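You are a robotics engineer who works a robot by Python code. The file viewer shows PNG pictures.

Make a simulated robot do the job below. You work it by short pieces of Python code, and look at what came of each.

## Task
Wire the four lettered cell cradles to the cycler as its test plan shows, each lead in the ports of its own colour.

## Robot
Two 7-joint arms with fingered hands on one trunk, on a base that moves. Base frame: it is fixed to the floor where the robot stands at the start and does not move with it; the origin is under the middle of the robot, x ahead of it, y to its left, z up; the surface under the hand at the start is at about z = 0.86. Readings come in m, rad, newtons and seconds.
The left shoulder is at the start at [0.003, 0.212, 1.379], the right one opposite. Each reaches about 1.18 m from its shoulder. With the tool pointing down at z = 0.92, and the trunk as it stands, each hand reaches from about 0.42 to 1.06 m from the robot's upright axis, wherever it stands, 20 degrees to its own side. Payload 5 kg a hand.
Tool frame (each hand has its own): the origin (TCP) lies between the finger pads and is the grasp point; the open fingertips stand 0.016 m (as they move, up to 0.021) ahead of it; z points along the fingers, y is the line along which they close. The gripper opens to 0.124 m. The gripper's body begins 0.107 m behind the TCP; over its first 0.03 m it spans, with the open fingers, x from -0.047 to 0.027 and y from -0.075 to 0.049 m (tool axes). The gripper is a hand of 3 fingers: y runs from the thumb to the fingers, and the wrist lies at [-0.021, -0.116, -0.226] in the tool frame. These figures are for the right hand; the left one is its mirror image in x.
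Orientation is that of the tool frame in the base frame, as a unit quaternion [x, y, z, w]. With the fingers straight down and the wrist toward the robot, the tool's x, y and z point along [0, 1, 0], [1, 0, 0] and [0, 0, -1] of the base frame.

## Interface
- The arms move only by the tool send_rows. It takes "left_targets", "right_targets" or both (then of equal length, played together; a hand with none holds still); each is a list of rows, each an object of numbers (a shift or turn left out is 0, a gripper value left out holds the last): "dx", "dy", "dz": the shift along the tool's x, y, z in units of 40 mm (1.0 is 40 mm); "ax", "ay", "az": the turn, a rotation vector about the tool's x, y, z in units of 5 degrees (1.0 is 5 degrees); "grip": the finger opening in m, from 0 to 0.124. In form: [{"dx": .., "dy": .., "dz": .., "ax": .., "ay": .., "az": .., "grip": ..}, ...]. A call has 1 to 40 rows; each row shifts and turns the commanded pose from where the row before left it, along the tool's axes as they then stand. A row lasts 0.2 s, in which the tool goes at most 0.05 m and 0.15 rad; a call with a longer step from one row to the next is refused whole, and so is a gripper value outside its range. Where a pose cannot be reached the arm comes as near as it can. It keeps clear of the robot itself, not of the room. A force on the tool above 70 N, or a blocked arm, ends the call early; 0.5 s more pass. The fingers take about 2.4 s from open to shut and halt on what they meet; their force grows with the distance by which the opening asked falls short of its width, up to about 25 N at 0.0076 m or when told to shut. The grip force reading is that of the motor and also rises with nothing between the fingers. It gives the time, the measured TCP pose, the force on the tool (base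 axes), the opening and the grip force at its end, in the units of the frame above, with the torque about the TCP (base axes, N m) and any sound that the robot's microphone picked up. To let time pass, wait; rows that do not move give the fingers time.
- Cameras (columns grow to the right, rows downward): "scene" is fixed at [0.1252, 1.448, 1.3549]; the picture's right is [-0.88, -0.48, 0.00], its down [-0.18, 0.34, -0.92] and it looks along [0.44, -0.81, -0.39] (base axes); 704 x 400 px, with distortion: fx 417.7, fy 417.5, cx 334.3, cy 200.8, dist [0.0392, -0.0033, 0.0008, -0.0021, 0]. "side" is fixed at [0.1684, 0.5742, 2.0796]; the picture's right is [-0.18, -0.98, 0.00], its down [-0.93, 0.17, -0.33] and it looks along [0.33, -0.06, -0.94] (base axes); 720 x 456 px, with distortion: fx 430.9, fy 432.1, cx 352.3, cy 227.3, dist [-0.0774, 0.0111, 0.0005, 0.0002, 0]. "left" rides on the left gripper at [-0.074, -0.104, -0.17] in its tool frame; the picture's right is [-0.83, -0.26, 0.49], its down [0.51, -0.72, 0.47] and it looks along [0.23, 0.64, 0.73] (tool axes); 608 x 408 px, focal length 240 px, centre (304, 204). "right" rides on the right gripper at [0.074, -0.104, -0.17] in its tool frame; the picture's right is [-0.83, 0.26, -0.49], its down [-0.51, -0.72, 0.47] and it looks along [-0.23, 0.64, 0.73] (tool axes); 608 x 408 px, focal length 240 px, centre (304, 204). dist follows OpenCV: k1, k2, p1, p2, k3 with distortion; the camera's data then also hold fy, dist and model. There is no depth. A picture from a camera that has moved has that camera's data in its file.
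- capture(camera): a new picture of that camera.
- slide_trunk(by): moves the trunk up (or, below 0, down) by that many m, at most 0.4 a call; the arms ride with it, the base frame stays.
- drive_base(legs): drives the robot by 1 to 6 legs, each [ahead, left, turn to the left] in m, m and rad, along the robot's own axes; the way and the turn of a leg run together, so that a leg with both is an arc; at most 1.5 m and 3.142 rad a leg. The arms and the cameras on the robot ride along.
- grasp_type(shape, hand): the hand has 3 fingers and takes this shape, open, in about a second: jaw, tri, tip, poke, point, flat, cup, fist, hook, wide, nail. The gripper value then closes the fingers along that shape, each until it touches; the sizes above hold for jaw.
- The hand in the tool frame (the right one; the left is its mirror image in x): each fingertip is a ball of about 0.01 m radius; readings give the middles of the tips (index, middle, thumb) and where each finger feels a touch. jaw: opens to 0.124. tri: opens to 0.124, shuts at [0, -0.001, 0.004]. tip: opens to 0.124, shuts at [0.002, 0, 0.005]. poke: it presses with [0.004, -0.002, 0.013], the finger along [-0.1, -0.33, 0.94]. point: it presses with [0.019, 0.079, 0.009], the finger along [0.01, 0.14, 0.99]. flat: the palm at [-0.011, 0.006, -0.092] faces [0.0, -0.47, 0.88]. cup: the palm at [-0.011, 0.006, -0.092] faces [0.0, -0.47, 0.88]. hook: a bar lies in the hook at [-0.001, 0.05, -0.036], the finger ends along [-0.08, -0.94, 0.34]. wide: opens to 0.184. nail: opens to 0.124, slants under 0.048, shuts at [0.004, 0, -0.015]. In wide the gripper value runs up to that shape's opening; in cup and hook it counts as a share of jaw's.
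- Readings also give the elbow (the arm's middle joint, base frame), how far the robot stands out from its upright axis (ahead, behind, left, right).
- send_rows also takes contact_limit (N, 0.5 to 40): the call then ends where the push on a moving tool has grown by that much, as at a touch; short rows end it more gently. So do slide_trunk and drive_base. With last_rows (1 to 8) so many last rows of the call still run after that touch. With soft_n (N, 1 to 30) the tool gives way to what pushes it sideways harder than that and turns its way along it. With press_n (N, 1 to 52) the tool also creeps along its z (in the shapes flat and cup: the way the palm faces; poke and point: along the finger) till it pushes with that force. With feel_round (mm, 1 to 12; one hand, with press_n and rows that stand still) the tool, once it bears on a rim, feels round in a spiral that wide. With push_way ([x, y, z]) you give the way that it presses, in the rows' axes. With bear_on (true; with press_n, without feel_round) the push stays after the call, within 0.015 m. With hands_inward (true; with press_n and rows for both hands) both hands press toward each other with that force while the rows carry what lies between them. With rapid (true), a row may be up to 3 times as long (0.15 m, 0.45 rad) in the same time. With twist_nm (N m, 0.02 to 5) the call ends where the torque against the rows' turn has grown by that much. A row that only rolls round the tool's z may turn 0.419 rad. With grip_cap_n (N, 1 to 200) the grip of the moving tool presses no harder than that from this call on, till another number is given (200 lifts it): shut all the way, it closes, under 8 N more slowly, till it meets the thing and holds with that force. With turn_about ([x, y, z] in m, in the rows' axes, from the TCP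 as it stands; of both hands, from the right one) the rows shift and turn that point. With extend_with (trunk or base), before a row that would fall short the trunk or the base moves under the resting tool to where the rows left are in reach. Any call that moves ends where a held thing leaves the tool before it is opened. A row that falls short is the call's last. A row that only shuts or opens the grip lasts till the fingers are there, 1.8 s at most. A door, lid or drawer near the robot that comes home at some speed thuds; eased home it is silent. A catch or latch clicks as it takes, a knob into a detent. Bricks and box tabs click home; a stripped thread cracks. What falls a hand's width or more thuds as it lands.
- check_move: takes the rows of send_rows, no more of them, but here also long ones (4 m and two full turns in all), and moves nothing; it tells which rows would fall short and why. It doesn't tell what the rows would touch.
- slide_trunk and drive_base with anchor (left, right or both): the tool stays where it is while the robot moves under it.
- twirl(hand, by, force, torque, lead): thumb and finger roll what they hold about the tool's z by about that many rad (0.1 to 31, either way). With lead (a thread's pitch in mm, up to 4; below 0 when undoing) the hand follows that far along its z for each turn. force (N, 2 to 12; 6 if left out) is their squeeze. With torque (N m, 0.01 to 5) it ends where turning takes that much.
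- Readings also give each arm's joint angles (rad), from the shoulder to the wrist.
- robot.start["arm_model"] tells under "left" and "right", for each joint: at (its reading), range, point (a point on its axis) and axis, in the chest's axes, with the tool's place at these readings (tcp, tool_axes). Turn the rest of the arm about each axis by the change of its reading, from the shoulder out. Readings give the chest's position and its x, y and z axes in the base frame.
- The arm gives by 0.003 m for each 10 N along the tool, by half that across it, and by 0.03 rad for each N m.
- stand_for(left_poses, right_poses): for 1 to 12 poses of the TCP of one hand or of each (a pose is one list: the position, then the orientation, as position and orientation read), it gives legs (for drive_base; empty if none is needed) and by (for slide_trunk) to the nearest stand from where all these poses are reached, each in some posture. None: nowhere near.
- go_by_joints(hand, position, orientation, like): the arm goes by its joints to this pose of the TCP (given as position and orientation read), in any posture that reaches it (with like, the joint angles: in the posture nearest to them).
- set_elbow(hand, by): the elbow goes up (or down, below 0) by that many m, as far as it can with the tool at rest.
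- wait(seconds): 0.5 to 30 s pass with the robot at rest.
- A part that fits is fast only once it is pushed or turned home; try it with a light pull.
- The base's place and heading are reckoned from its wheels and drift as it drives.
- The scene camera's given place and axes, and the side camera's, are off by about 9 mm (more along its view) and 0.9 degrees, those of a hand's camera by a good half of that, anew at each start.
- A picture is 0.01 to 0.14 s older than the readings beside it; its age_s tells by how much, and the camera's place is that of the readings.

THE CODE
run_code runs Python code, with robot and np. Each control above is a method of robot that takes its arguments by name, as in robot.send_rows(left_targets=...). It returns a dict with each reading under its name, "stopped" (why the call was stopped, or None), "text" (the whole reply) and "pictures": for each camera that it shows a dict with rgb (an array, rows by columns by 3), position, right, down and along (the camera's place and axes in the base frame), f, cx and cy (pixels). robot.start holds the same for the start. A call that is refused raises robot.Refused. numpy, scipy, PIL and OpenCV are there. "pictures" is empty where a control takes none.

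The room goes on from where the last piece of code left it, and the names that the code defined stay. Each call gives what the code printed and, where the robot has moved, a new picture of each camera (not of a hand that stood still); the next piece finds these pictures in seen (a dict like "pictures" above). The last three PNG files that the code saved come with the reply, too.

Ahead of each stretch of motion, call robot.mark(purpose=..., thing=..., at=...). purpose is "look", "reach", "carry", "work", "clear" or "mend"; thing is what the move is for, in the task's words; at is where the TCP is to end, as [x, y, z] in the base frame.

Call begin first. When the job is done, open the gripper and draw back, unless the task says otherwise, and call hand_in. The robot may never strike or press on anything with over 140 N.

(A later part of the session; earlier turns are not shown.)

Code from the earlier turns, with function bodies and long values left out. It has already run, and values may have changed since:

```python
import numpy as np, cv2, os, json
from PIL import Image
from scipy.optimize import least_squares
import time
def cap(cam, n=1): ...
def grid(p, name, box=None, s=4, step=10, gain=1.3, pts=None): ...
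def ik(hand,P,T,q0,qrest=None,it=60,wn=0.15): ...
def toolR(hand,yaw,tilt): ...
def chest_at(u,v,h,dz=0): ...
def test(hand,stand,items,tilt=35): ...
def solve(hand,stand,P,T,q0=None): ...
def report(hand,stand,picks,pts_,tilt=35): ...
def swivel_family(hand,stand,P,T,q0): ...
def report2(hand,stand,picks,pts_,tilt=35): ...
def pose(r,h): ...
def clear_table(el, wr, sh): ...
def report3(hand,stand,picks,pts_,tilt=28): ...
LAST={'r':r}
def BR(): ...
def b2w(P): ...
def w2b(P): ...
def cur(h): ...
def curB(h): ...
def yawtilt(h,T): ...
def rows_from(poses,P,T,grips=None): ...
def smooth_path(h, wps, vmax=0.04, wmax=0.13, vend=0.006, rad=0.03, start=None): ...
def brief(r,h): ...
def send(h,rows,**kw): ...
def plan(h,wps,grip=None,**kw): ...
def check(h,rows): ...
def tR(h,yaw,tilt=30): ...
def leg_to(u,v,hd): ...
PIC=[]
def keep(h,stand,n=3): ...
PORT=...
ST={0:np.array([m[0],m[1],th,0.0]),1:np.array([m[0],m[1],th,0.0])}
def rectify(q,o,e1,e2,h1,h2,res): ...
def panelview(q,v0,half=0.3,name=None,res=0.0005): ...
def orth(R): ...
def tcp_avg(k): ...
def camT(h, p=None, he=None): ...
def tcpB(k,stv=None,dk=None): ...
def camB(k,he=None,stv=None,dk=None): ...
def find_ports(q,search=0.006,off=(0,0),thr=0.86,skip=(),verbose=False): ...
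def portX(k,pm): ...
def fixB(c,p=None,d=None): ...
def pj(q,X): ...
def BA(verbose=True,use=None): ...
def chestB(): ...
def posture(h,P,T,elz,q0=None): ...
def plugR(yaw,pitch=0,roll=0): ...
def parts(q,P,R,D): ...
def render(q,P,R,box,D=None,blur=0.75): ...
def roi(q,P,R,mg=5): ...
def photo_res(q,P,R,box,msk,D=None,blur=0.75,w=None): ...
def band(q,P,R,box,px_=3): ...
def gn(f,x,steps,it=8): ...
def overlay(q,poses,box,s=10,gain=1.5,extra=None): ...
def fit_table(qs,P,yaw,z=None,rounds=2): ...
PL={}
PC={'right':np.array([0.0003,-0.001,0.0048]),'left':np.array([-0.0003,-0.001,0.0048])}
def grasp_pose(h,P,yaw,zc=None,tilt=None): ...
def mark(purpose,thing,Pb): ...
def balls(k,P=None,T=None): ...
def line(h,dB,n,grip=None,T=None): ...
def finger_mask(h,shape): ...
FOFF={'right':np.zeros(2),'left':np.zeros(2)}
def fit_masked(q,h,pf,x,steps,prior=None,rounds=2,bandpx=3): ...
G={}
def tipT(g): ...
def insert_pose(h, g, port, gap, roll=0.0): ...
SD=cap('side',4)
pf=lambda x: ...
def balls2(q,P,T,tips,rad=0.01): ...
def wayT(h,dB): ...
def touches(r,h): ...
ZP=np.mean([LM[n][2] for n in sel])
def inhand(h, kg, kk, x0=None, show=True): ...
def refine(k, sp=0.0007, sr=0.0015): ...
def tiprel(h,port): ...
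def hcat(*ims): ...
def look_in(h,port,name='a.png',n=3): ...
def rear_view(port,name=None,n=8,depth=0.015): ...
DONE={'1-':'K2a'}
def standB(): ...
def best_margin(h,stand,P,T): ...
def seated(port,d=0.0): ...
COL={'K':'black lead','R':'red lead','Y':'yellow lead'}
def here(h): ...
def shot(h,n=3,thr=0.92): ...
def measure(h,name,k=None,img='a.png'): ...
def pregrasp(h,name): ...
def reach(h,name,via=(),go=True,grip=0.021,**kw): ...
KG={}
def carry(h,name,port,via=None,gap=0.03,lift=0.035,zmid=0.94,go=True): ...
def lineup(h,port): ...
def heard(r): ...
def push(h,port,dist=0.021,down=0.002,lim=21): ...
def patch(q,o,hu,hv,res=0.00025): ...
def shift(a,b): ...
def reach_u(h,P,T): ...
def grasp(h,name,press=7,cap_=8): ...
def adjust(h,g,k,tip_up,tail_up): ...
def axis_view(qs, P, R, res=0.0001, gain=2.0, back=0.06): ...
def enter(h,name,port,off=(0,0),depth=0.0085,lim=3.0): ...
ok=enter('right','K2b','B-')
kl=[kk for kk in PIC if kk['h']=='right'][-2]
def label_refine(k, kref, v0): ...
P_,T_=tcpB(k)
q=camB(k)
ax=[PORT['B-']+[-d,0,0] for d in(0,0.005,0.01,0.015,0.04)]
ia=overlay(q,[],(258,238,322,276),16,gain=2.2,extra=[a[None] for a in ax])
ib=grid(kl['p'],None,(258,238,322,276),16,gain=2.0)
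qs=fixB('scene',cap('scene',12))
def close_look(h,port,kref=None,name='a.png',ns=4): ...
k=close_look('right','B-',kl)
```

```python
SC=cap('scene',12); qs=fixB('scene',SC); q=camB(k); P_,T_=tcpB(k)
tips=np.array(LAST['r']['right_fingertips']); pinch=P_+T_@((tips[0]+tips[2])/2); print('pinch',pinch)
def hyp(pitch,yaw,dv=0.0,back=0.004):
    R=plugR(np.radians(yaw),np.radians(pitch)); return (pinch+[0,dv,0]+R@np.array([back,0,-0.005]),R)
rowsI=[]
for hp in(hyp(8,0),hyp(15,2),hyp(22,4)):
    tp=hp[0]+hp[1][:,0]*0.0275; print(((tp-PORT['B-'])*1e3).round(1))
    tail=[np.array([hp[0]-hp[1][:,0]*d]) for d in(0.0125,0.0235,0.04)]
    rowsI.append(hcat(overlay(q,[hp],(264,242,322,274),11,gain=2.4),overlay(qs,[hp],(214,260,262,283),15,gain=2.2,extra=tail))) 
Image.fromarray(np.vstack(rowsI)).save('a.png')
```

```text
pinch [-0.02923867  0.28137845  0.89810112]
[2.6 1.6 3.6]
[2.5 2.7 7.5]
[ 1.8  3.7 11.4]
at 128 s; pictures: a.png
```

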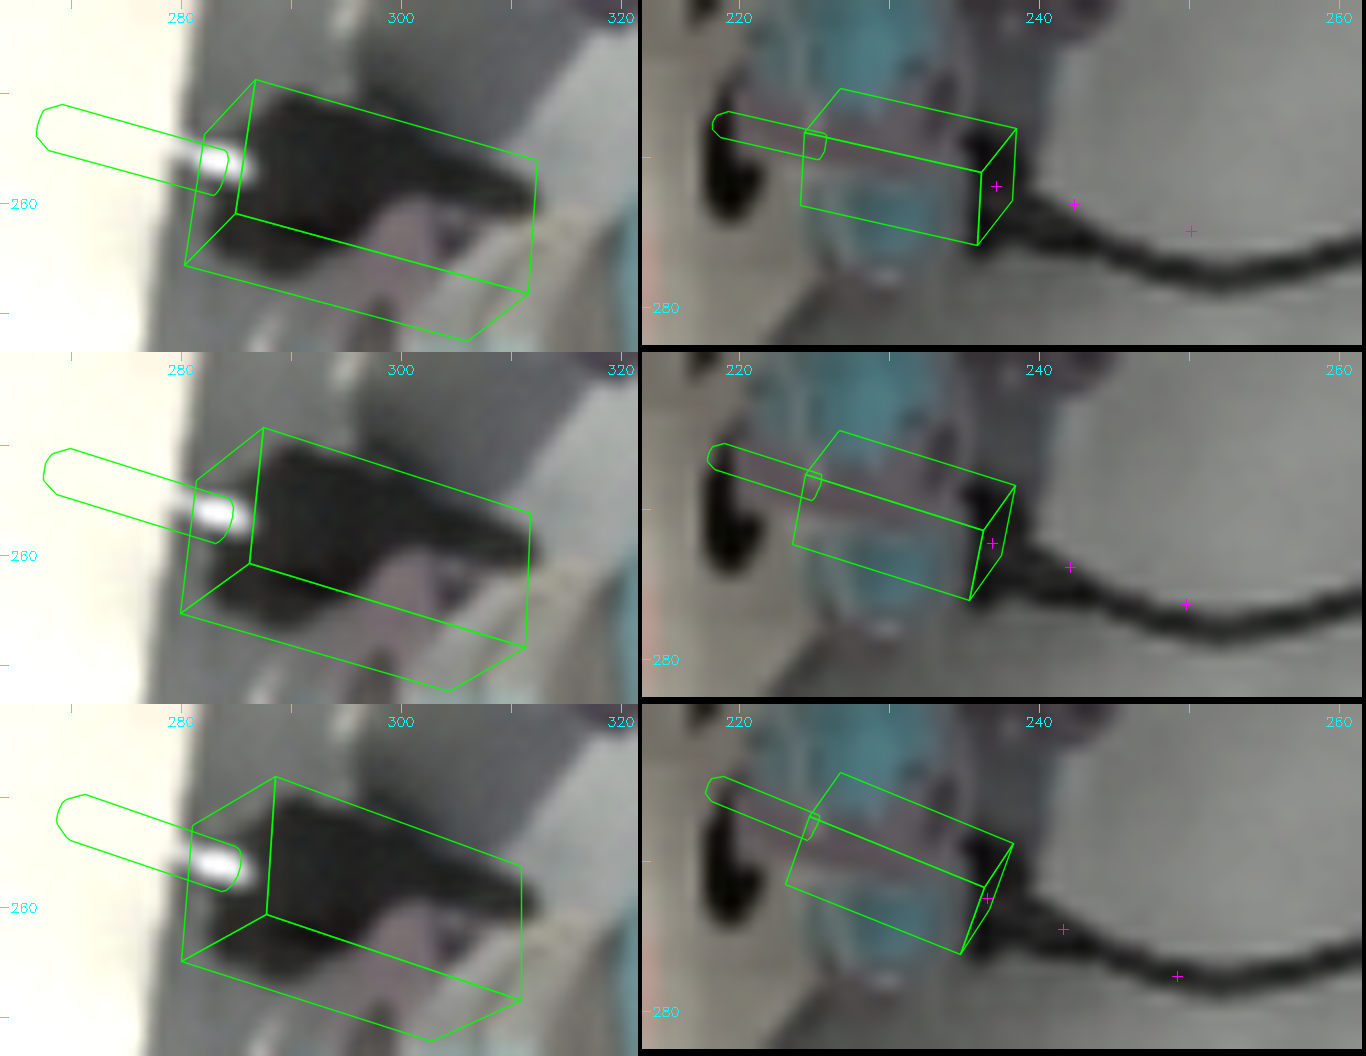

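```python
mark('mend','black lead',curB('right')[0]+[-0.014,0,0.01])
r=send('right',line('right',[0,0,0.0105],7)+[{}],press_n=2.5,push_way=wayT('right',[1,0,0])); touches(r,'right')
r=send('right',[dict(grip=0.0)],grip_cap_n=10); touches(r,'right')
r=send('right',line('right',[-0.016,0,0],3)); touches(r,'right')
k=keep('right',1,2); k['obs']={}; SC=cap('scene',5)
label_refine(k,kl,0.279)
qs=fixB('scene',SC); q=camB(k); P_,T_=tcpB(k)
tips=np.array(LAST['r']['right_fingertips']); pinch=P_+T_@((tips[0]+tips[2])/2); print('pinch',pinch)
hp=hyp(3,0,back=0.003); tail=[np.array([hp[0]-hp[1][:,0]*d]) for d in(0.0125,0.0235,0.04)]
Image.fromarray(hcat(overlay(q,[hp],(260,240,322,276),12,gain=2.2),overlay(qs,[hp],(216,253,268,281),16,gain=2.2,extra=tail))).save('a.png')
```

```text
t 130.0 right stopped None | B [-0.0318  0.2803  0.9135] yaw -10.8 tilt 13.5 roll 0.3 | F [-1.1 -0.1 -0.5] w 0.004 gf 4.0 | q [0.857, -0.023, -0.386, 1.136, -0.456, -1.958, 2.014] el [-0.48  0.24  1.05]
    right_touch: [[0.0024, 0.0056, 0.0061], -, [0.0024, -0.008, 0.0048]] / right joints allow a turn about the tool's z of: [1.396, -5.411]
   tips [0.0034, 0.0122, 0.0056] [-0.0005, -0.0166, 0.0045] mid [-0.0132, -0.0039, -0.0672] | tip z [np.float64(0.9088), np.float64(0.9091)] touch z [np.float64(0.9081), None, np.float64(0.9094)]
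t 130.5 right stopped None | B [-0.032   0.2802  0.9135] yaw -10.8 tilt 13.5 roll 0.3 | F [-0.  -0.6 -0.3] w 0.0058 gf 4.9 | q [0.857, -0.023, -0.386, 1.138, -0.456, -1.958, 2.014] el [-0.48  0.24  1.05]
    right_touch: [[0.002, 0.0051, 0.0053], -, [0.0023, -0.0088, 0.0038]] / right joints allow a turn about the tool's z of: [1.396, -5.411]
   tips [0.0034, 0.0122, 0.0056] [-0.0005, -0.0166, 0.0045] mid [-0.0132, -0.0039, -0.0672] | tip z [np.float64(0.9088), np.float64(0.9091)] touch z [np.float64(0.9088), None, np.float64(0.9104)]
t 131.5 right stopped None | B [-0.0465  0.2789  0.913 ] yaw -11.0 tilt 13.6 roll 0.5 | F [-0.1  0.6  0. ] w 0.0058 gf 4.4 | q [0.826, -0.017, -0.387, 1.196, -0.464, -1.988, 2.012] el [-0.5   0.23  1.04]
    right_touch: [[0.0011, 0.0043, 0.0048], -, [0.0021, -0.0088, 0.0044]] / right joints allow a turn about the tool's z of: [1.396, -5.411]
   tips [0.0034, 0.0122, 0.0056] [0.0008, -0.0172, 0.004] mid [-0.0132, -0.0039, -0.0672] | tip z [np.float64(0.9082), np.float64(0.9094)] touch z [np.float64(0.9085), None, np.float64(0.9093)]
     [-0.26  1.02  0.98]
     [-0.31  1.1   0.97]
     [-0.6   1.04  0.98]
     [-0.59  1.08  0.95]
   label refine [ 0.1 -0.4 -0.   0.1 -0.4  0.8]
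pinch [-0.04302124  0.28083704  0.90891386]
at 134 s; pictures: scene, right, side, a.png
```

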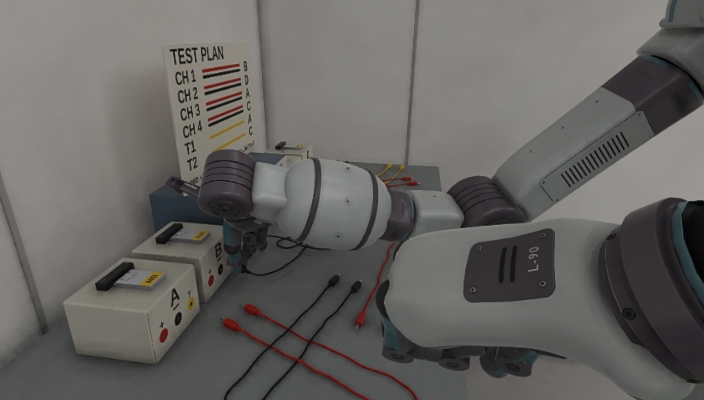

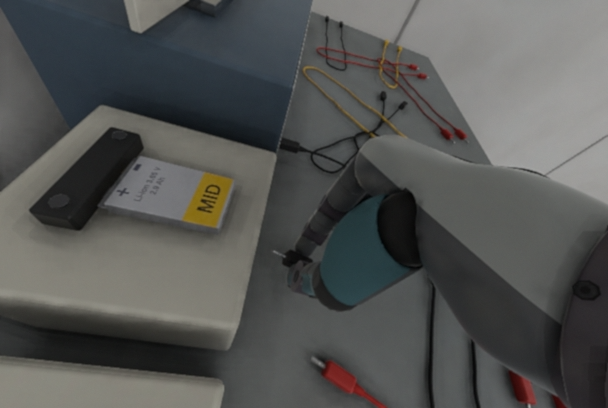

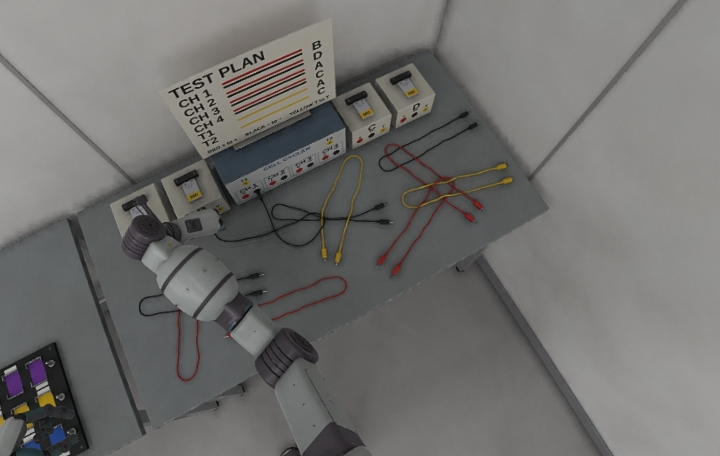

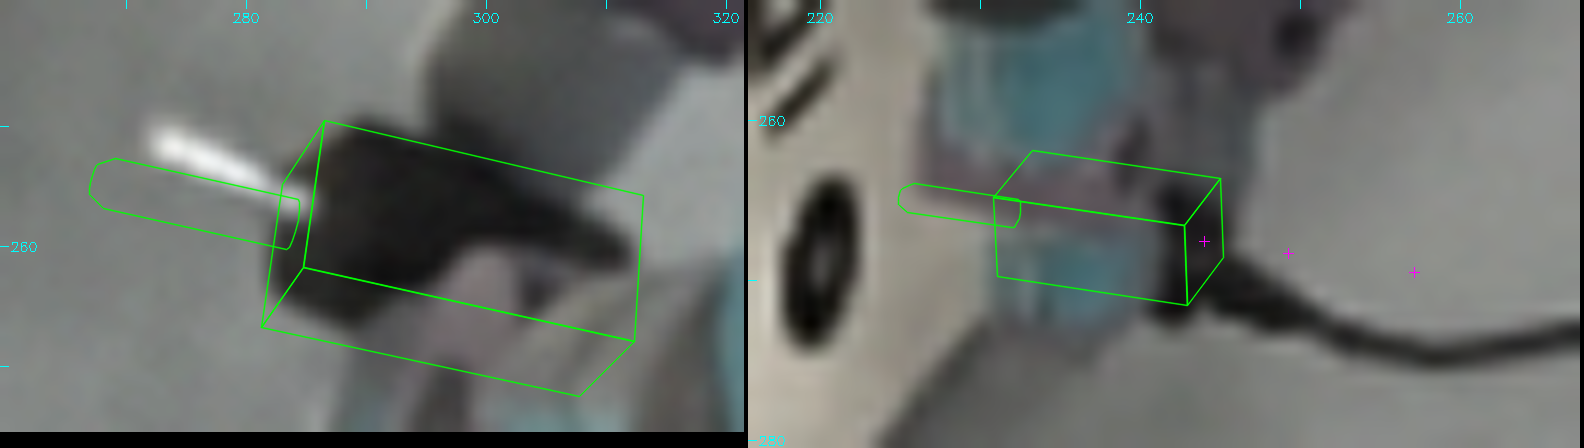

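```python
Pd=np.array([-0.068,0.285,0.8785]); Td=tR('right',12,15)
mark('mend','black lead',Pd)
r=send('right',plan('right',[(Pd+[0,0,0.02],Td),(Pd,Td)],vmax=0.015,vend=0.003,rad=0.012,wmax=0.1,start=here('right'))+[dict(grip=0.021)]); touches(r,'right')
P_,T_=curB('right'); c=P_+T_@PC['right']; PL['K2b']=(np.r_[c[:2]+[0.002,0.001],ZP],np.radians(23),0)
k=measure('right','K2b')
```

```text
t 137.3 right stopped None | B [-0.0675  0.2853  0.8778] yaw 11.9 tilt 14.9 roll -0.1 | F [ 1.6 -0.3  0.6] w 0.0221 gf 0.0 | q [0.677, 0.103, -0.482, 1.424, -0.368, -1.792, 1.777] el [-0.55  0.18  0.99]
    right joints allow a turn about the tool's z of: [1.92, -5.061]
   tips [0.0019, 0.0209, 0.0065] [0.0009, -0.0222, 0.0026] mid [-0.0113, -0.0061, -0.0598] | tip z [np.float64(0.872), np.float64(0.8754)] touch z None
   refine n=9 [ 0.1 -0.2 -0.4  0.   0.3 -0.6] rms px 0.12
    K2b [-0.0617  0.292   0.8655] yaw 16.0 rms 12.9 moved [1.6 4.2 0. ] -7.0
at 137 s; pictures: scene, right, side, a.png
```

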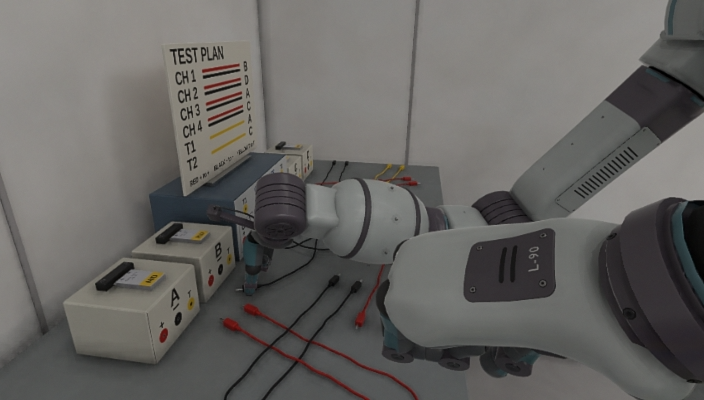

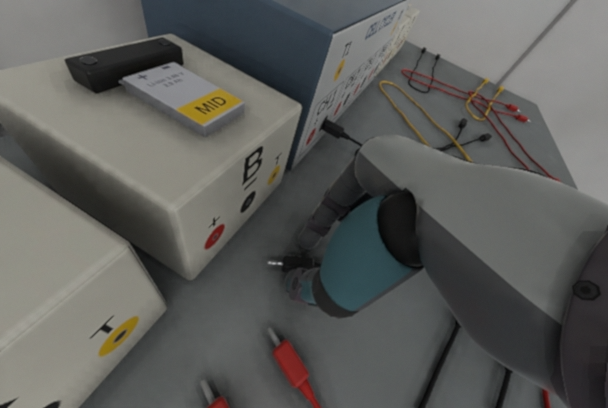

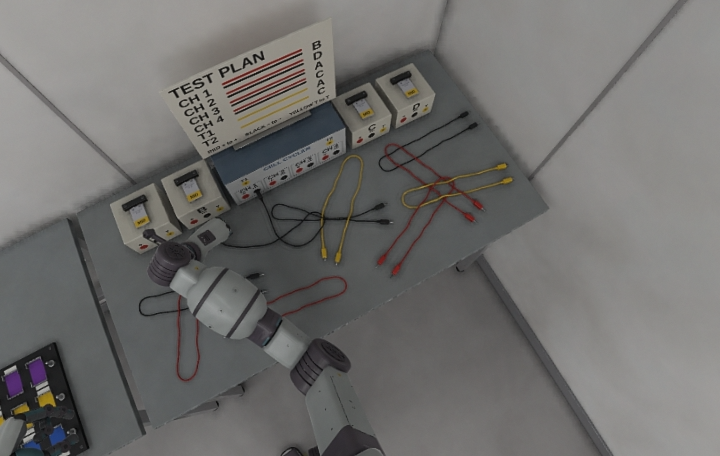

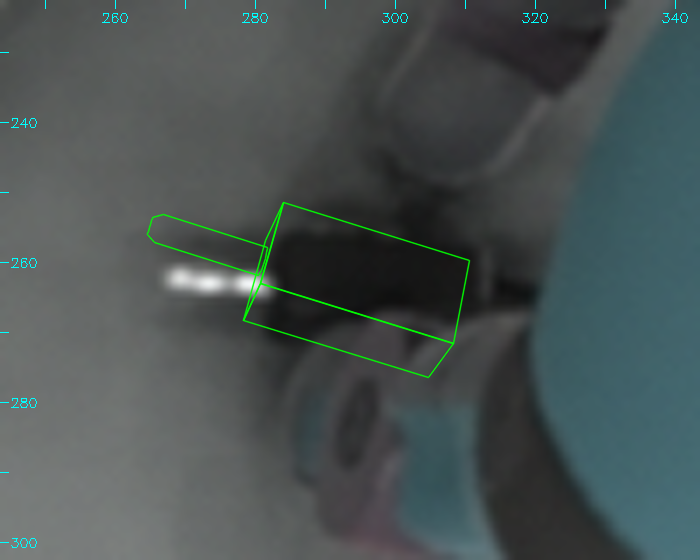

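```python
def open_mask(h,shape):
    fm=np.ones(shape[:2],np.uint8); pts=np.array([(283,300),(284,280),(291,269),(300,265),(317,262),(321,240),(330,200),(420,200),(420,340),(290,340)],float); c=np.array([308.,238.])
    if h=='left': pts[:,0]=607-pts[:,0]; c[0]=607-c[0]
    cv2.fillPoly(fm,[np.round(pts+FOFF[h]).astype(np.int32)],0); cv2.circle(fm,tuple(int(a) for a in c+FOFF[h]),12,0,-1); return fm>0
def fit_multi(q,fm,pf,x0,dys=(-14,-7,0,7,14),dls=(-0.003,0,0.003),das=(0,)):
    P0,R0=pf(x0); b=roi(q,P0,R0,12); big=band(q,P0,R0,b,9)&fm[b[1]:b[3],b[0]:b[2]]
    cost=lambda x:np.mean(photo_res(q,*pf(x),b,big,blur=0.85)**2)
    e=np.array([np.cos(x0[2]),np.sin(x0[2])]); n=np.array([-e[1],e[0]])
    cands=sorted([np.r_[x0[:2]+dl*n+da*e,x0[2]+np.radians(dy)] for dy in dys for dl in dls for da in das],key=cost)[:3]; outs=[]
    for x in cands:
        for bp in(4,3):
            mk=band(q,*pf(x),b,bp)&fm[b[1]:b[3],b[0]:b[2]]
            x,r_,sd=gn(lambda x:photo_res(q,*pf(x),b,mk,blur=0.85).ravel(),x,[3e-4,3e-4,0.02],it=5)
        outs.append((cost(x),x,np.sqrt(np.mean(r_**2))))
    return min(outs,key=lambda o:o[0])[1:]
def measure(h,name,k=None,img='a.png',**kw):
    k=k or shot(h); q=camB(k); P,y=PL[name][:2]
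    x,rm=fit_multi(q,open_mask(h,q['rgb'].shape),lambda x:(np.r_[x[:2],ZP],plugR(x[2])),np.r_[P[:2],y],das=(-0.003,0,0.003),**kw)
    PL[name]=(np.r_[x[:2],ZP],x[2],rm)
    print('   ',name,PL[name][0].round(4),'yaw %.1f'%np.degrees(x[2]),'rms %.1f'%rm,'moved',((PL[name][0]-P)*1e3).round(1),'%.1f'%np.degrees(x[2]-y))
    c=pj(q,PL[name][0])[0]
    if img: Image.fromarray(overlay(q,[(PL[name][0],plugR(x[2]))],(c[0]-45,c[1]-32,c[0]+45,c[1]+32),7,gain=1.7)).save(img)
    return k
t0=time.time(); PL['K2b']=(PL['K2b'][0],np.radians(23),0); measure('right','K2b',k); print(time.time()-t0)
```

```text
K2b [-0.063   0.2913  0.8655] yaw 30.4 rms 8.7 moved [-1.4 -0.7  0. ] 7.4
1.4370975494384766
at 137 s; pictures: a.png
```

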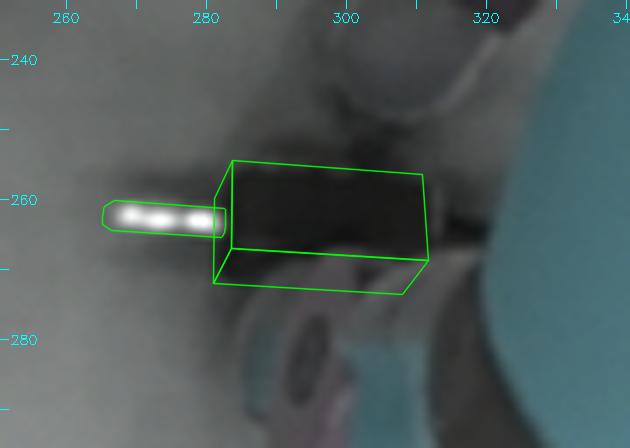

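```python
SKEW={'right':np.radians(-6),'left':np.radians(6)}
P,y,_=PL['K2b']; PL['K2b']=(P-0.0013*np.array([np.cos(y),np.sin(y),0]),y,0)
grasp('right','K2b',press=4.5,cap_=13)
mark('carry','black lead',PORT['B-']+[-0.06,0,0.011])
r=send('right',line('right',[-0.002,-0.002,0.02],4),grip_cap_n=11); touches(r,'right')
k=shot('right',2); g=inhand('right',KG['right'],k)
Image.fromarray(hcat(overlay(camT('right',KG['right']['p']),[G['right']],(260,238,322,278),12,gain=2),overlay(camT('right',k['p']),[g],(260,238,322,278),12,gain=2))).save('a.png')
```

```text
t 138.5 right stopped None | B [-0.0711  0.2864  0.8807] yaw 24.6 tilt 14.7 roll -0.0 | F [-0.2  0.3  0.5] w 0.0214 gf 0.0 | q [0.644, 0.168, -0.497, 1.513, -0.281, -1.693, 1.618] el [-0.56  0.15  0.98]
    right joints allow a turn about the tool's z of: [2.269, -4.887]
t 140.9 right stopped None | B [-0.0703  0.2867  0.8762] yaw 24.5 tilt 14.9 roll 0.2 | F [-0.3  1.2  2.5] w 0.0072 gf 12.4 | q [0.642, 0.166, -0.496, 1.508, -0.281, -1.686, 1.621] el [-0.56  0.15  0.98]
    right_touch: [[0.0019, 0.0053, 0.0053], -, [-0.0009, -0.0095, 0.0063]] / right joints allow a turn about the tool's z of: [2.269, -4.887]
   tips [0.0029, 0.0114, 0.0046] [0.0001, -0.0165, 0.004] mid [-0.012, -0.0042, -0.0664] | tip z [np.float64(0.8725), np.float64(0.8724)] touch z [np.float64(0.8715), None, np.float64(0.8699)]
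   refine n=12 [-0.6 -0.2 -0.2  0.  -0.2  0.2] rms px 0.08
   in hand [ 0.0054 -0.0019  0.0132] skew 7.4 tip [ 0.0317 -0.0055  0.0202] rms 9.8 tcp z at grasp 0.8769
t 142.1 right stopped None | B [-0.0732  0.2839  0.8958] yaw 24.5 tilt 14.9 roll 0.1 | F [ 0.1 -1.  -0.4] w 0.0075 gf 5.3 | q [0.648, 0.169, -0.487, 1.541, -0.281, -1.719, 1.6] el [-0.56  0.15  0.98]
    right_touch: [[0.0013, 0.0059, 0.0049], -, [0.0009, -0.0068, 0.0038]] / right joints allow a turn about the tool's z of: [2.269, -4.887]
   tips [0.0032, 0.0133, 0.0052] [0.0001, -0.0165, 0.004] mid [-0.0125, -0.0029, -0.0699] | tip z [np.float64(0.8916), np.float64(0.892)] touch z [np.float64(0.8914), None, np.float64(0.8923)]
   refine n=12 [-1.1 -0.3 -0.2 -0.  -0.4  0.2] rms px 0.11
   in hand [ 0.0052 -0.0015  0.0131] skew 8.1 tip [ 0.0316 -0.0053  0.0201] rms 9.1 tcp z at grasp 0.8769
at 142 s; pictures: scene, right, side, a.png
```

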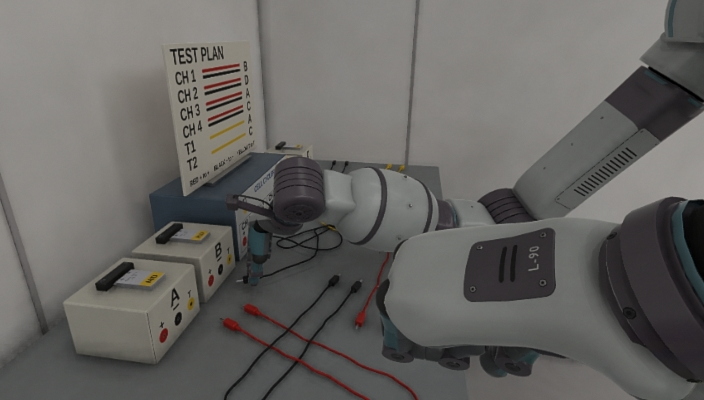

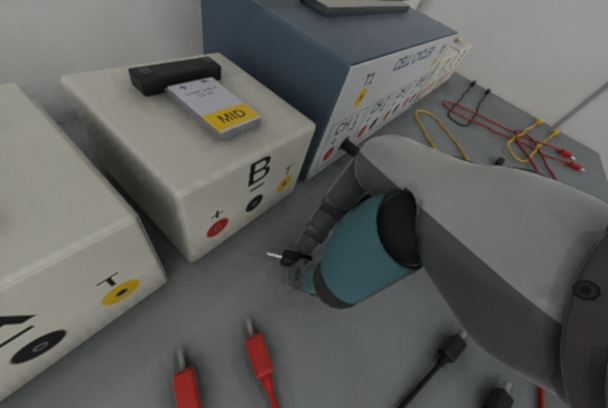

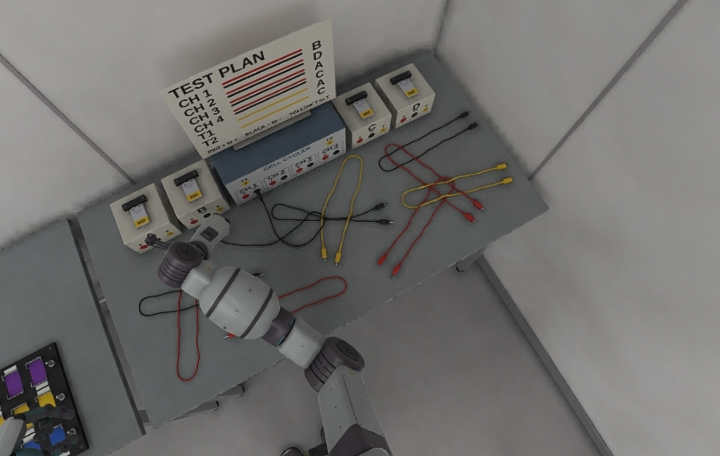

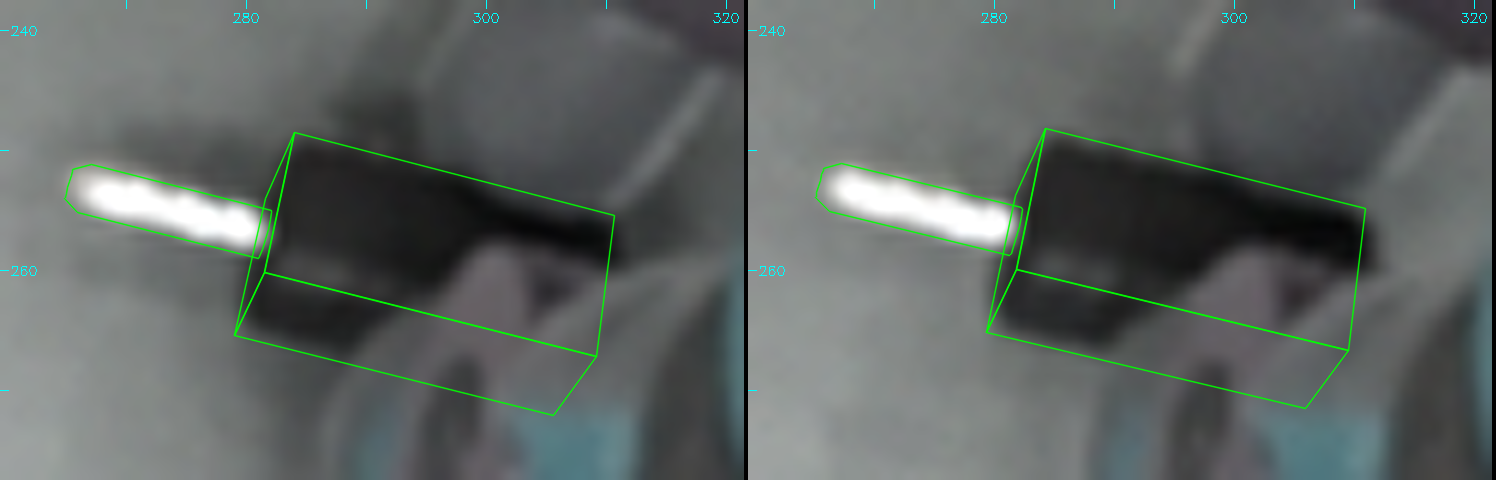

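```python
G['right']=g
def lineup(h,port,ns=3):
    k=shot(h,2,thr=0.9); SCp=cap('scene',ns); g0=G[h]; G[h]=inhand(h,KG[h],k); P_,T_=tcpB(k); g=G[h]; gB=(P_+T_@g[0],T_@g[1])
    print('   tip moved in hand',((tipT(g)-tipT(g0))*1e3).round(1),'tip-port',((P_+T_@tipT(g)-PORT[port])*1e3).round(1),list(k['obs']))
    bx=(225,230,322,280) if h=='right' else (285,230,382,280)
    ia=overlay(camB(k),[gB],bx,10,gain=2,extra=[PORT[port][None]]); ib=axis_view(fixB('scene',SCp),*gB)
    W=max(ia.shape[1],ib.shape[1]); Image.fromarray(np.vstack([np.pad(i,((0,0),(0,W-i.shape[1]),(0,0))) for i in(ia,ib)])).save('a.png'); return k
Pi,Ti=insert_pose('right',g,'B-',0.026)
r=send('right',plan('right',[(Pi,Ti)],start=here('right'),wmax=0.12),grip_cap_n=14); touches(r,'right')
k=lineup('right','B-')
```

```text
t 144.1 right stopped None | B [-0.0613  0.2796  0.905 ] yaw -7.9 tilt 15.1 roll 0.2 | F [-0.1 -0.2  0. ] w 0.0058 gf 6.2 | q [0.763, -0.002, -0.4, 1.288, -0.485, -1.962, 1.979] el [-0.52  0.23  1.01]
    right_touch: [[0.0011, 0.0061, 0.0057], -, [0.0011, -0.0084, 0.0047]] / right joints allow a turn about the tool's z of: [1.571, -5.585]
   tips [0.0032, 0.0133, 0.0052] [0.0001, -0.0165, 0.004] mid [-0.0124, -0.0034, -0.0707] | tip z [np.float64(0.9008), np.float64(0.9012)] touch z [np.float64(0.8997), None, np.float64(0.9008)]
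   refine n=3 [ 0.   0.1  0.2  0.   0.9 -0.4] rms px 0.03
   in hand [ 0.0055 -0.0022  0.0132] skew 7.0 tip [ 0.0319 -0.0055  0.0202] rms 4.3 tcp z at grasp 0.8769
   tip moved in hand [ 0.4 -0.2  0.1] tip-port [-25.1   1.2  -0.8] ['B+', 'B-', 'BT']
at 145 s; pictures: scene, right, side, a.png
```

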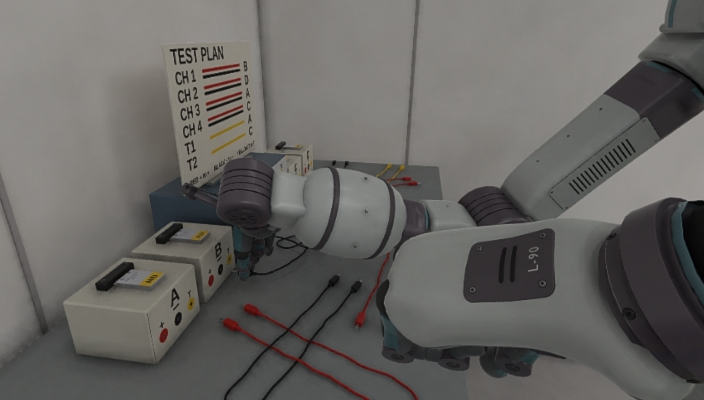

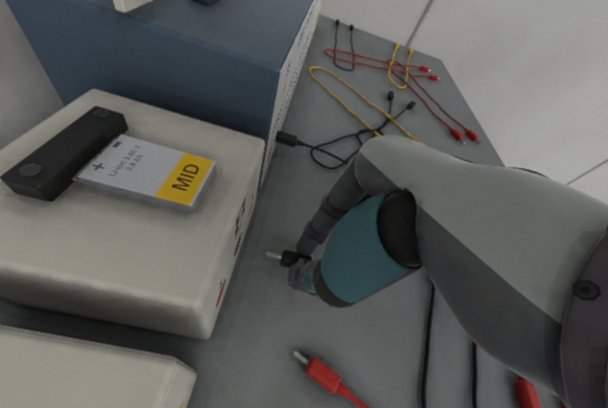

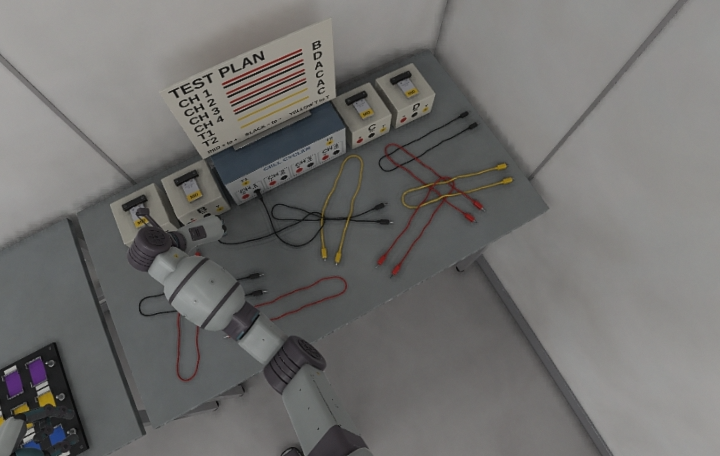

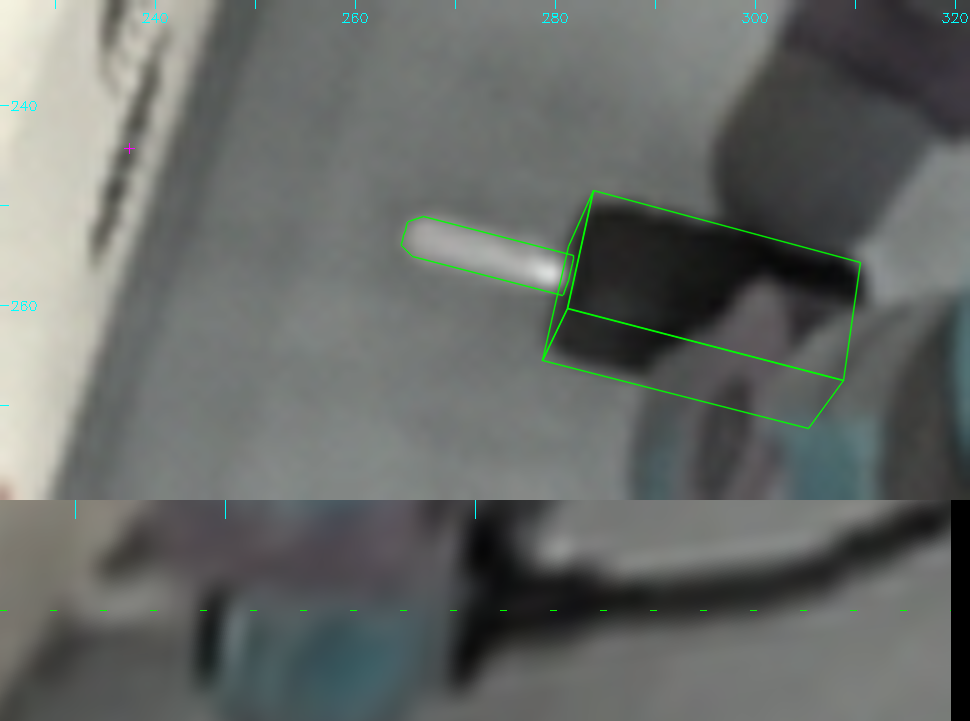

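```python
G['right']=adjust('right',G['right'],k,0.0005,0.0005); kl=k
ok=enter('right','K2b','B-'); print(ok); touches(LAST['r'],'right')
k=close_look('right','B-',kl,ns=3)
```

```text
t 145.7 right stopped None | B [-0.0392  0.2769  0.9052] yaw -7.5 tilt 14.8 roll 0.0 | F [-0.3  0.2 -0.1] w 0.0058 gf 6.6 | q [0.808, -0.012, -0.387, 1.204, -0.478, -1.927, 1.97] el [-0.5   0.23  1.03]
    right_touch: [[0.0025, 0.0051, 0.0048], -, [0.001, -0.0081, 0.0053]] / right joints allow a turn about the tool's z of: [1.396, -5.411]
   tip [-2.8 -1.9  0.4]
t 148.0 right stopped stopped in row 7 (right hand): the force on the tool changed by as much as was asked; the commanded pose now lies on the row's line, as far along as the tool got | B [-0.0303  0.2791  0.9056] yaw -7.5 tilt 14.8 roll 0.0 | F [-1.6 -0.2  0.1] w 0.0064 gf 11.3 | q [0.827, -0.019, -0.384, 1.171, -0.476, -1.913, 1.974] el [-0.49  0.24  1.04]
    right_touch: [[0.0015, 0.006, 0.0048], -, [0.0025, -0.0073, 0.0039]] / right joints allow a turn about the tool's z of: [1.396, -5.236] / stopped in row 7 (right hand): the force on the tool changed by as much as was asked; the commanded pose now lies on the row's line, as far along as the tool got
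   tip [6.1 0.4 0.8]
True
   tips [0.0032, 0.0113, 0.0043] [0.0007, -0.016, 0.0037] mid [-0.0124, -0.0034, -0.0707] | tip z [np.float64(0.9022), np.float64(0.9022)] touch z [np.float64(0.9013), None, np.float64(0.9025)]
     [0.54 0.95 0.97]
     [0.48 0.99 0.97]
     [0.37 0.83 0.97]
     [0.35 0.84 0.97]
   label refine [ 0.2 -0.   0.3 -0.6 -0.6  0.4]
at 148 s; pictures: scene, right, side, a.png
```

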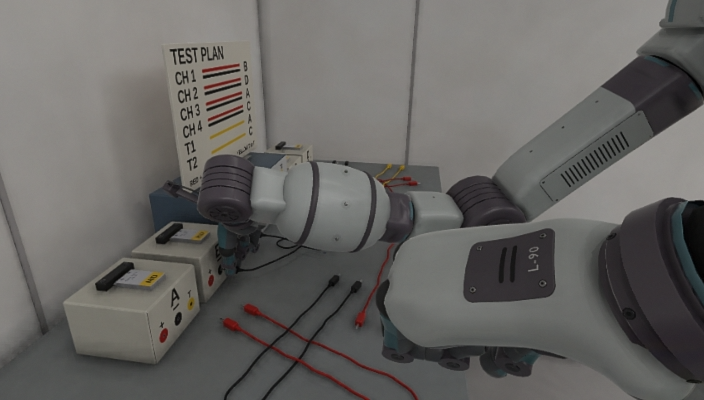

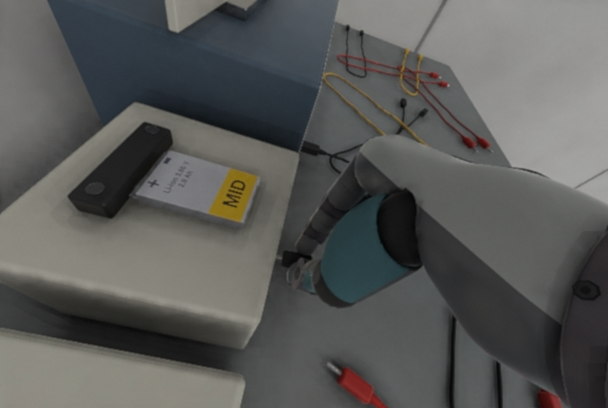

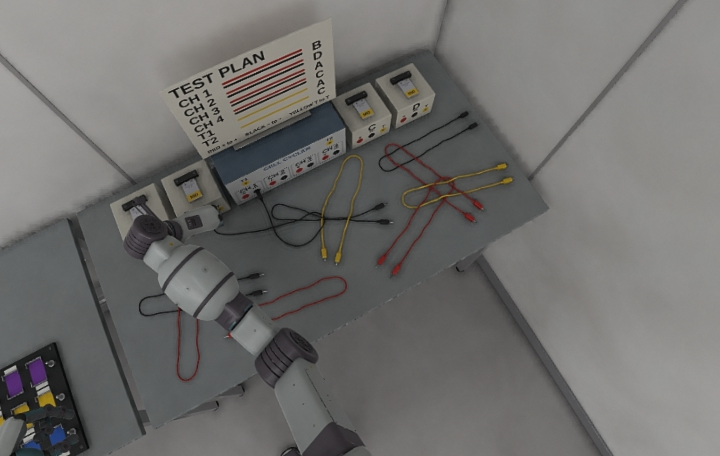

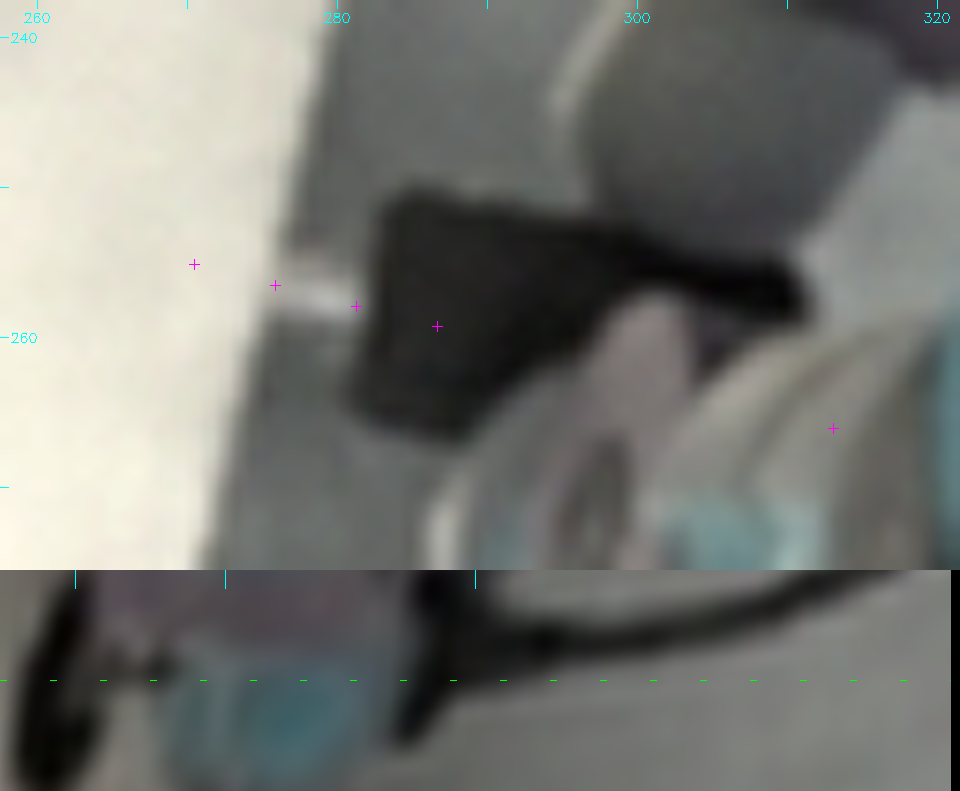

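```python
r=send('right',line('right',[0.007,0.0003,-0.0018],4),contact_limit=8); touches(r,'right'); print(tiprel('right','B-'))
if 'snap' not in heard(r):
    r=send('right',line('right',[0.014,0,-0.0012],7),contact_limit=19+min((np.array(r['right_force'])@BR())[0],0),grip_cap_n=22); touches(r,'right'); print(tiprel('right','B-'))
k=close_look('right','B-',kl,ns=3)
```

```text
t 149.2 right stopped None | B [-0.0254  0.279   0.9048] yaw -7.5 tilt 14.8 roll 0.0 | F [-6.4 -0.3  0.7] w 0.0048 gf 13.5 | q [0.84, -0.023, -0.38, 1.143, -0.476, -1.901, 1.979] el [-0.49  0.24  1.04]
    right_touch: [[0.0019, 0.0059, 0.005], -, [0.0016, -0.0064, 0.0038]] / right joints allow a turn about the tool's z of: [1.396, -5.236]
   tips [0.0029, 0.0121, 0.0067] [0.0007, -0.016, 0.0037] mid [-0.0124, -0.0034, -0.0707] | tip z [np.float64(0.899), np.float64(0.9014)] touch z [np.float64(0.9004), None, np.float64(0.9015)]
[11.1  0.3 -0. ]
t 151.3 right stopped stopped in row 7 (right hand): the force on the tool changed by as much as was asked; the commanded pose now lies on the row's line, as far along as the tool got | B [-0.0188  0.2795  0.9053] yaw -7.7 tilt 14.5 roll -0.1 | F [-7.4  1.3  1.9] w 0.0055 gf 21.8 | q [0.859, -0.03, -0.377, 1.103, -0.475, -1.888, 1.988] el [-0.49  0.24  1.05]
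    right_touch: [[0.0015, 0.0062, 0.0054], -, [-0.0011, -0.0053, 0.0041]] / right joints allow a turn about the tool's z of: [1.222, -5.236] / heard: snap / stopped in row 7 (right hand): the force on the tool changed by as much as was asked; the commanded pose now lies on the row's line, as far along as the tool got
   tips [0.0032, 0.0118, 0.0047] [-0.0018, -0.0137, 0.003] mid [-0.0124, -0.0034, -0.0707] | tip z [np.float64(0.9016), np.float64(0.9019)] touch z [np.float64(0.9004), None, np.float64(0.901)]
[17.6  0.5  0.3]
     [ 0.35 -0.85  0.97]
     [ 0.29 -0.91  0.98]
     [ 0.59 -0.89  0.96]
     [ 0.59 -1.    0.96]
   label refine [-0.1  0.3  0.3 -0.3  0.3 -0.7]
at 151 s; pictures: scene, right, side, a.png
```

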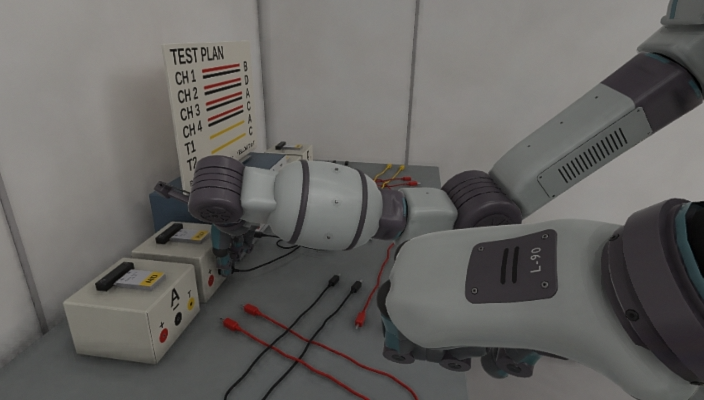

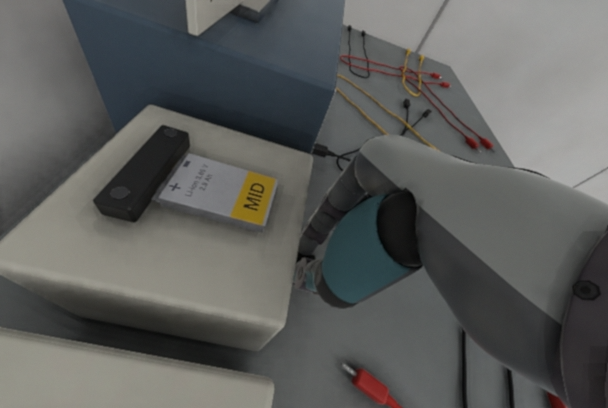

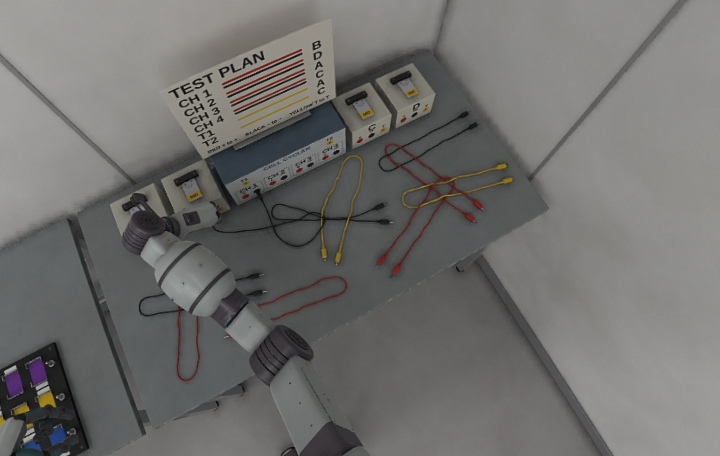

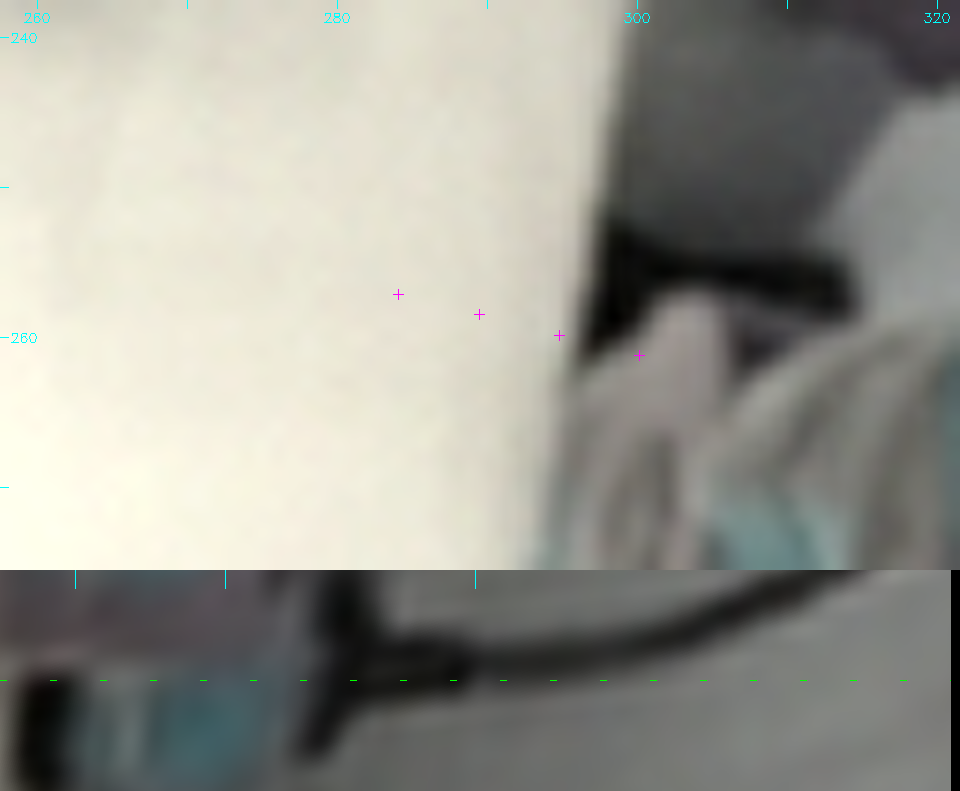

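```python
def pull(h,port,name,want=3.0):
    F=(np.array(LAST['r'][h+'_force'])@BR())[0]; d=(want-F)*0.00052
    mark('work',COL[name[0]],curB(h)[0]+[-d,0,0])
    r=send(h,line(h,[-d,0,0],max(2,int(d/0.003)))+[{},{}]); F=(np.array(r[h+'_force'])@BR())[0]; print('   pull %.1f N'%F,'tip',tiprel(h,port))
    if F>1.5 and not heard(r): DONE[port]=name; return True
    return False
def release(h,name,opening=0.018):
    mark('clear',COL[name[0]],curB(h)[0]+[-0.01,0,0.03]); return send(h,[dict(grip=opening)])
def up_via(h,dz=0.032):
    Pc_,Tc_=curB(h); return [(Pc_+[-0.010,0,dz],Tc_)]
for n in['R1a','R1b','K1a','K1b','R2a','R2b']: PL[n]=fit_table([fixB('side',SD)],*PL[n][:2]) if False else PL[n]
ok=pull('right','B-','K2b')
if ok:
    release('right','K2b')
    k=reach('right','R2a',via=up_via('right')+[(np.array([-0.15,0.30,0.975]),tR('right',30,15))],rad=0.02)
```

```text
t 152.2 right stopped None | B [-0.0205  0.2785  0.904 ] yaw -7.3 tilt 15.1 roll 0.1 | F [5.4 1.2 2.7] w 0.0058 gf 21.6 | q [0.843, -0.024, -0.379, 1.133, -0.478, -1.885, 1.986] el [-0.49  0.24  1.04]
    right_touch: [[0.0037, 0.0065, 0.0048], -, [-0.0001, -0.0068, 0.0038]] / right joints allow a turn about the tool's z of: [1.396, -5.236]
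   pull 5.4 N tip [16.  -0.2 -0.6]
t 154.4 right stopped None | B [-0.0201  0.2783  0.9042] yaw -7.3 tilt 15.1 roll 0.1 | F [0.1 0.4 0.6] w 0.0224 gf 0.0 | q [0.845, -0.026, -0.379, 1.129, -0.478, -1.883, 1.986] el [-0.49  0.24  1.04]
    right joints allow a turn about the tool's z of: [1.396, -5.236]
t 158.0 right stopped None | B [-0.3003  0.3307  0.9131] yaw 77.4 tilt 15.2 roll 0.5 | F [ 0.5 -0.1  0.4] w 0.0237 gf 0.1 | q [0.279, 0.501, -0.52, 2.206, 0.152, -1.475, 1.054] el [-0.72 -0.01  0.96]
    right joints allow a turn about the tool's z of: [1.222, -4.538]
   refine n=16 [ 0.6 -0.4 -0.2 -0.2  1.   0.2] rms px 0.04
    R2a [-0.2959  0.3493  0.8655] yaw 82.0 rms 7.8 moved [-0.1  1.7  0. ] -1.5
at 158 s; pictures: scene, right, side, a.png
```

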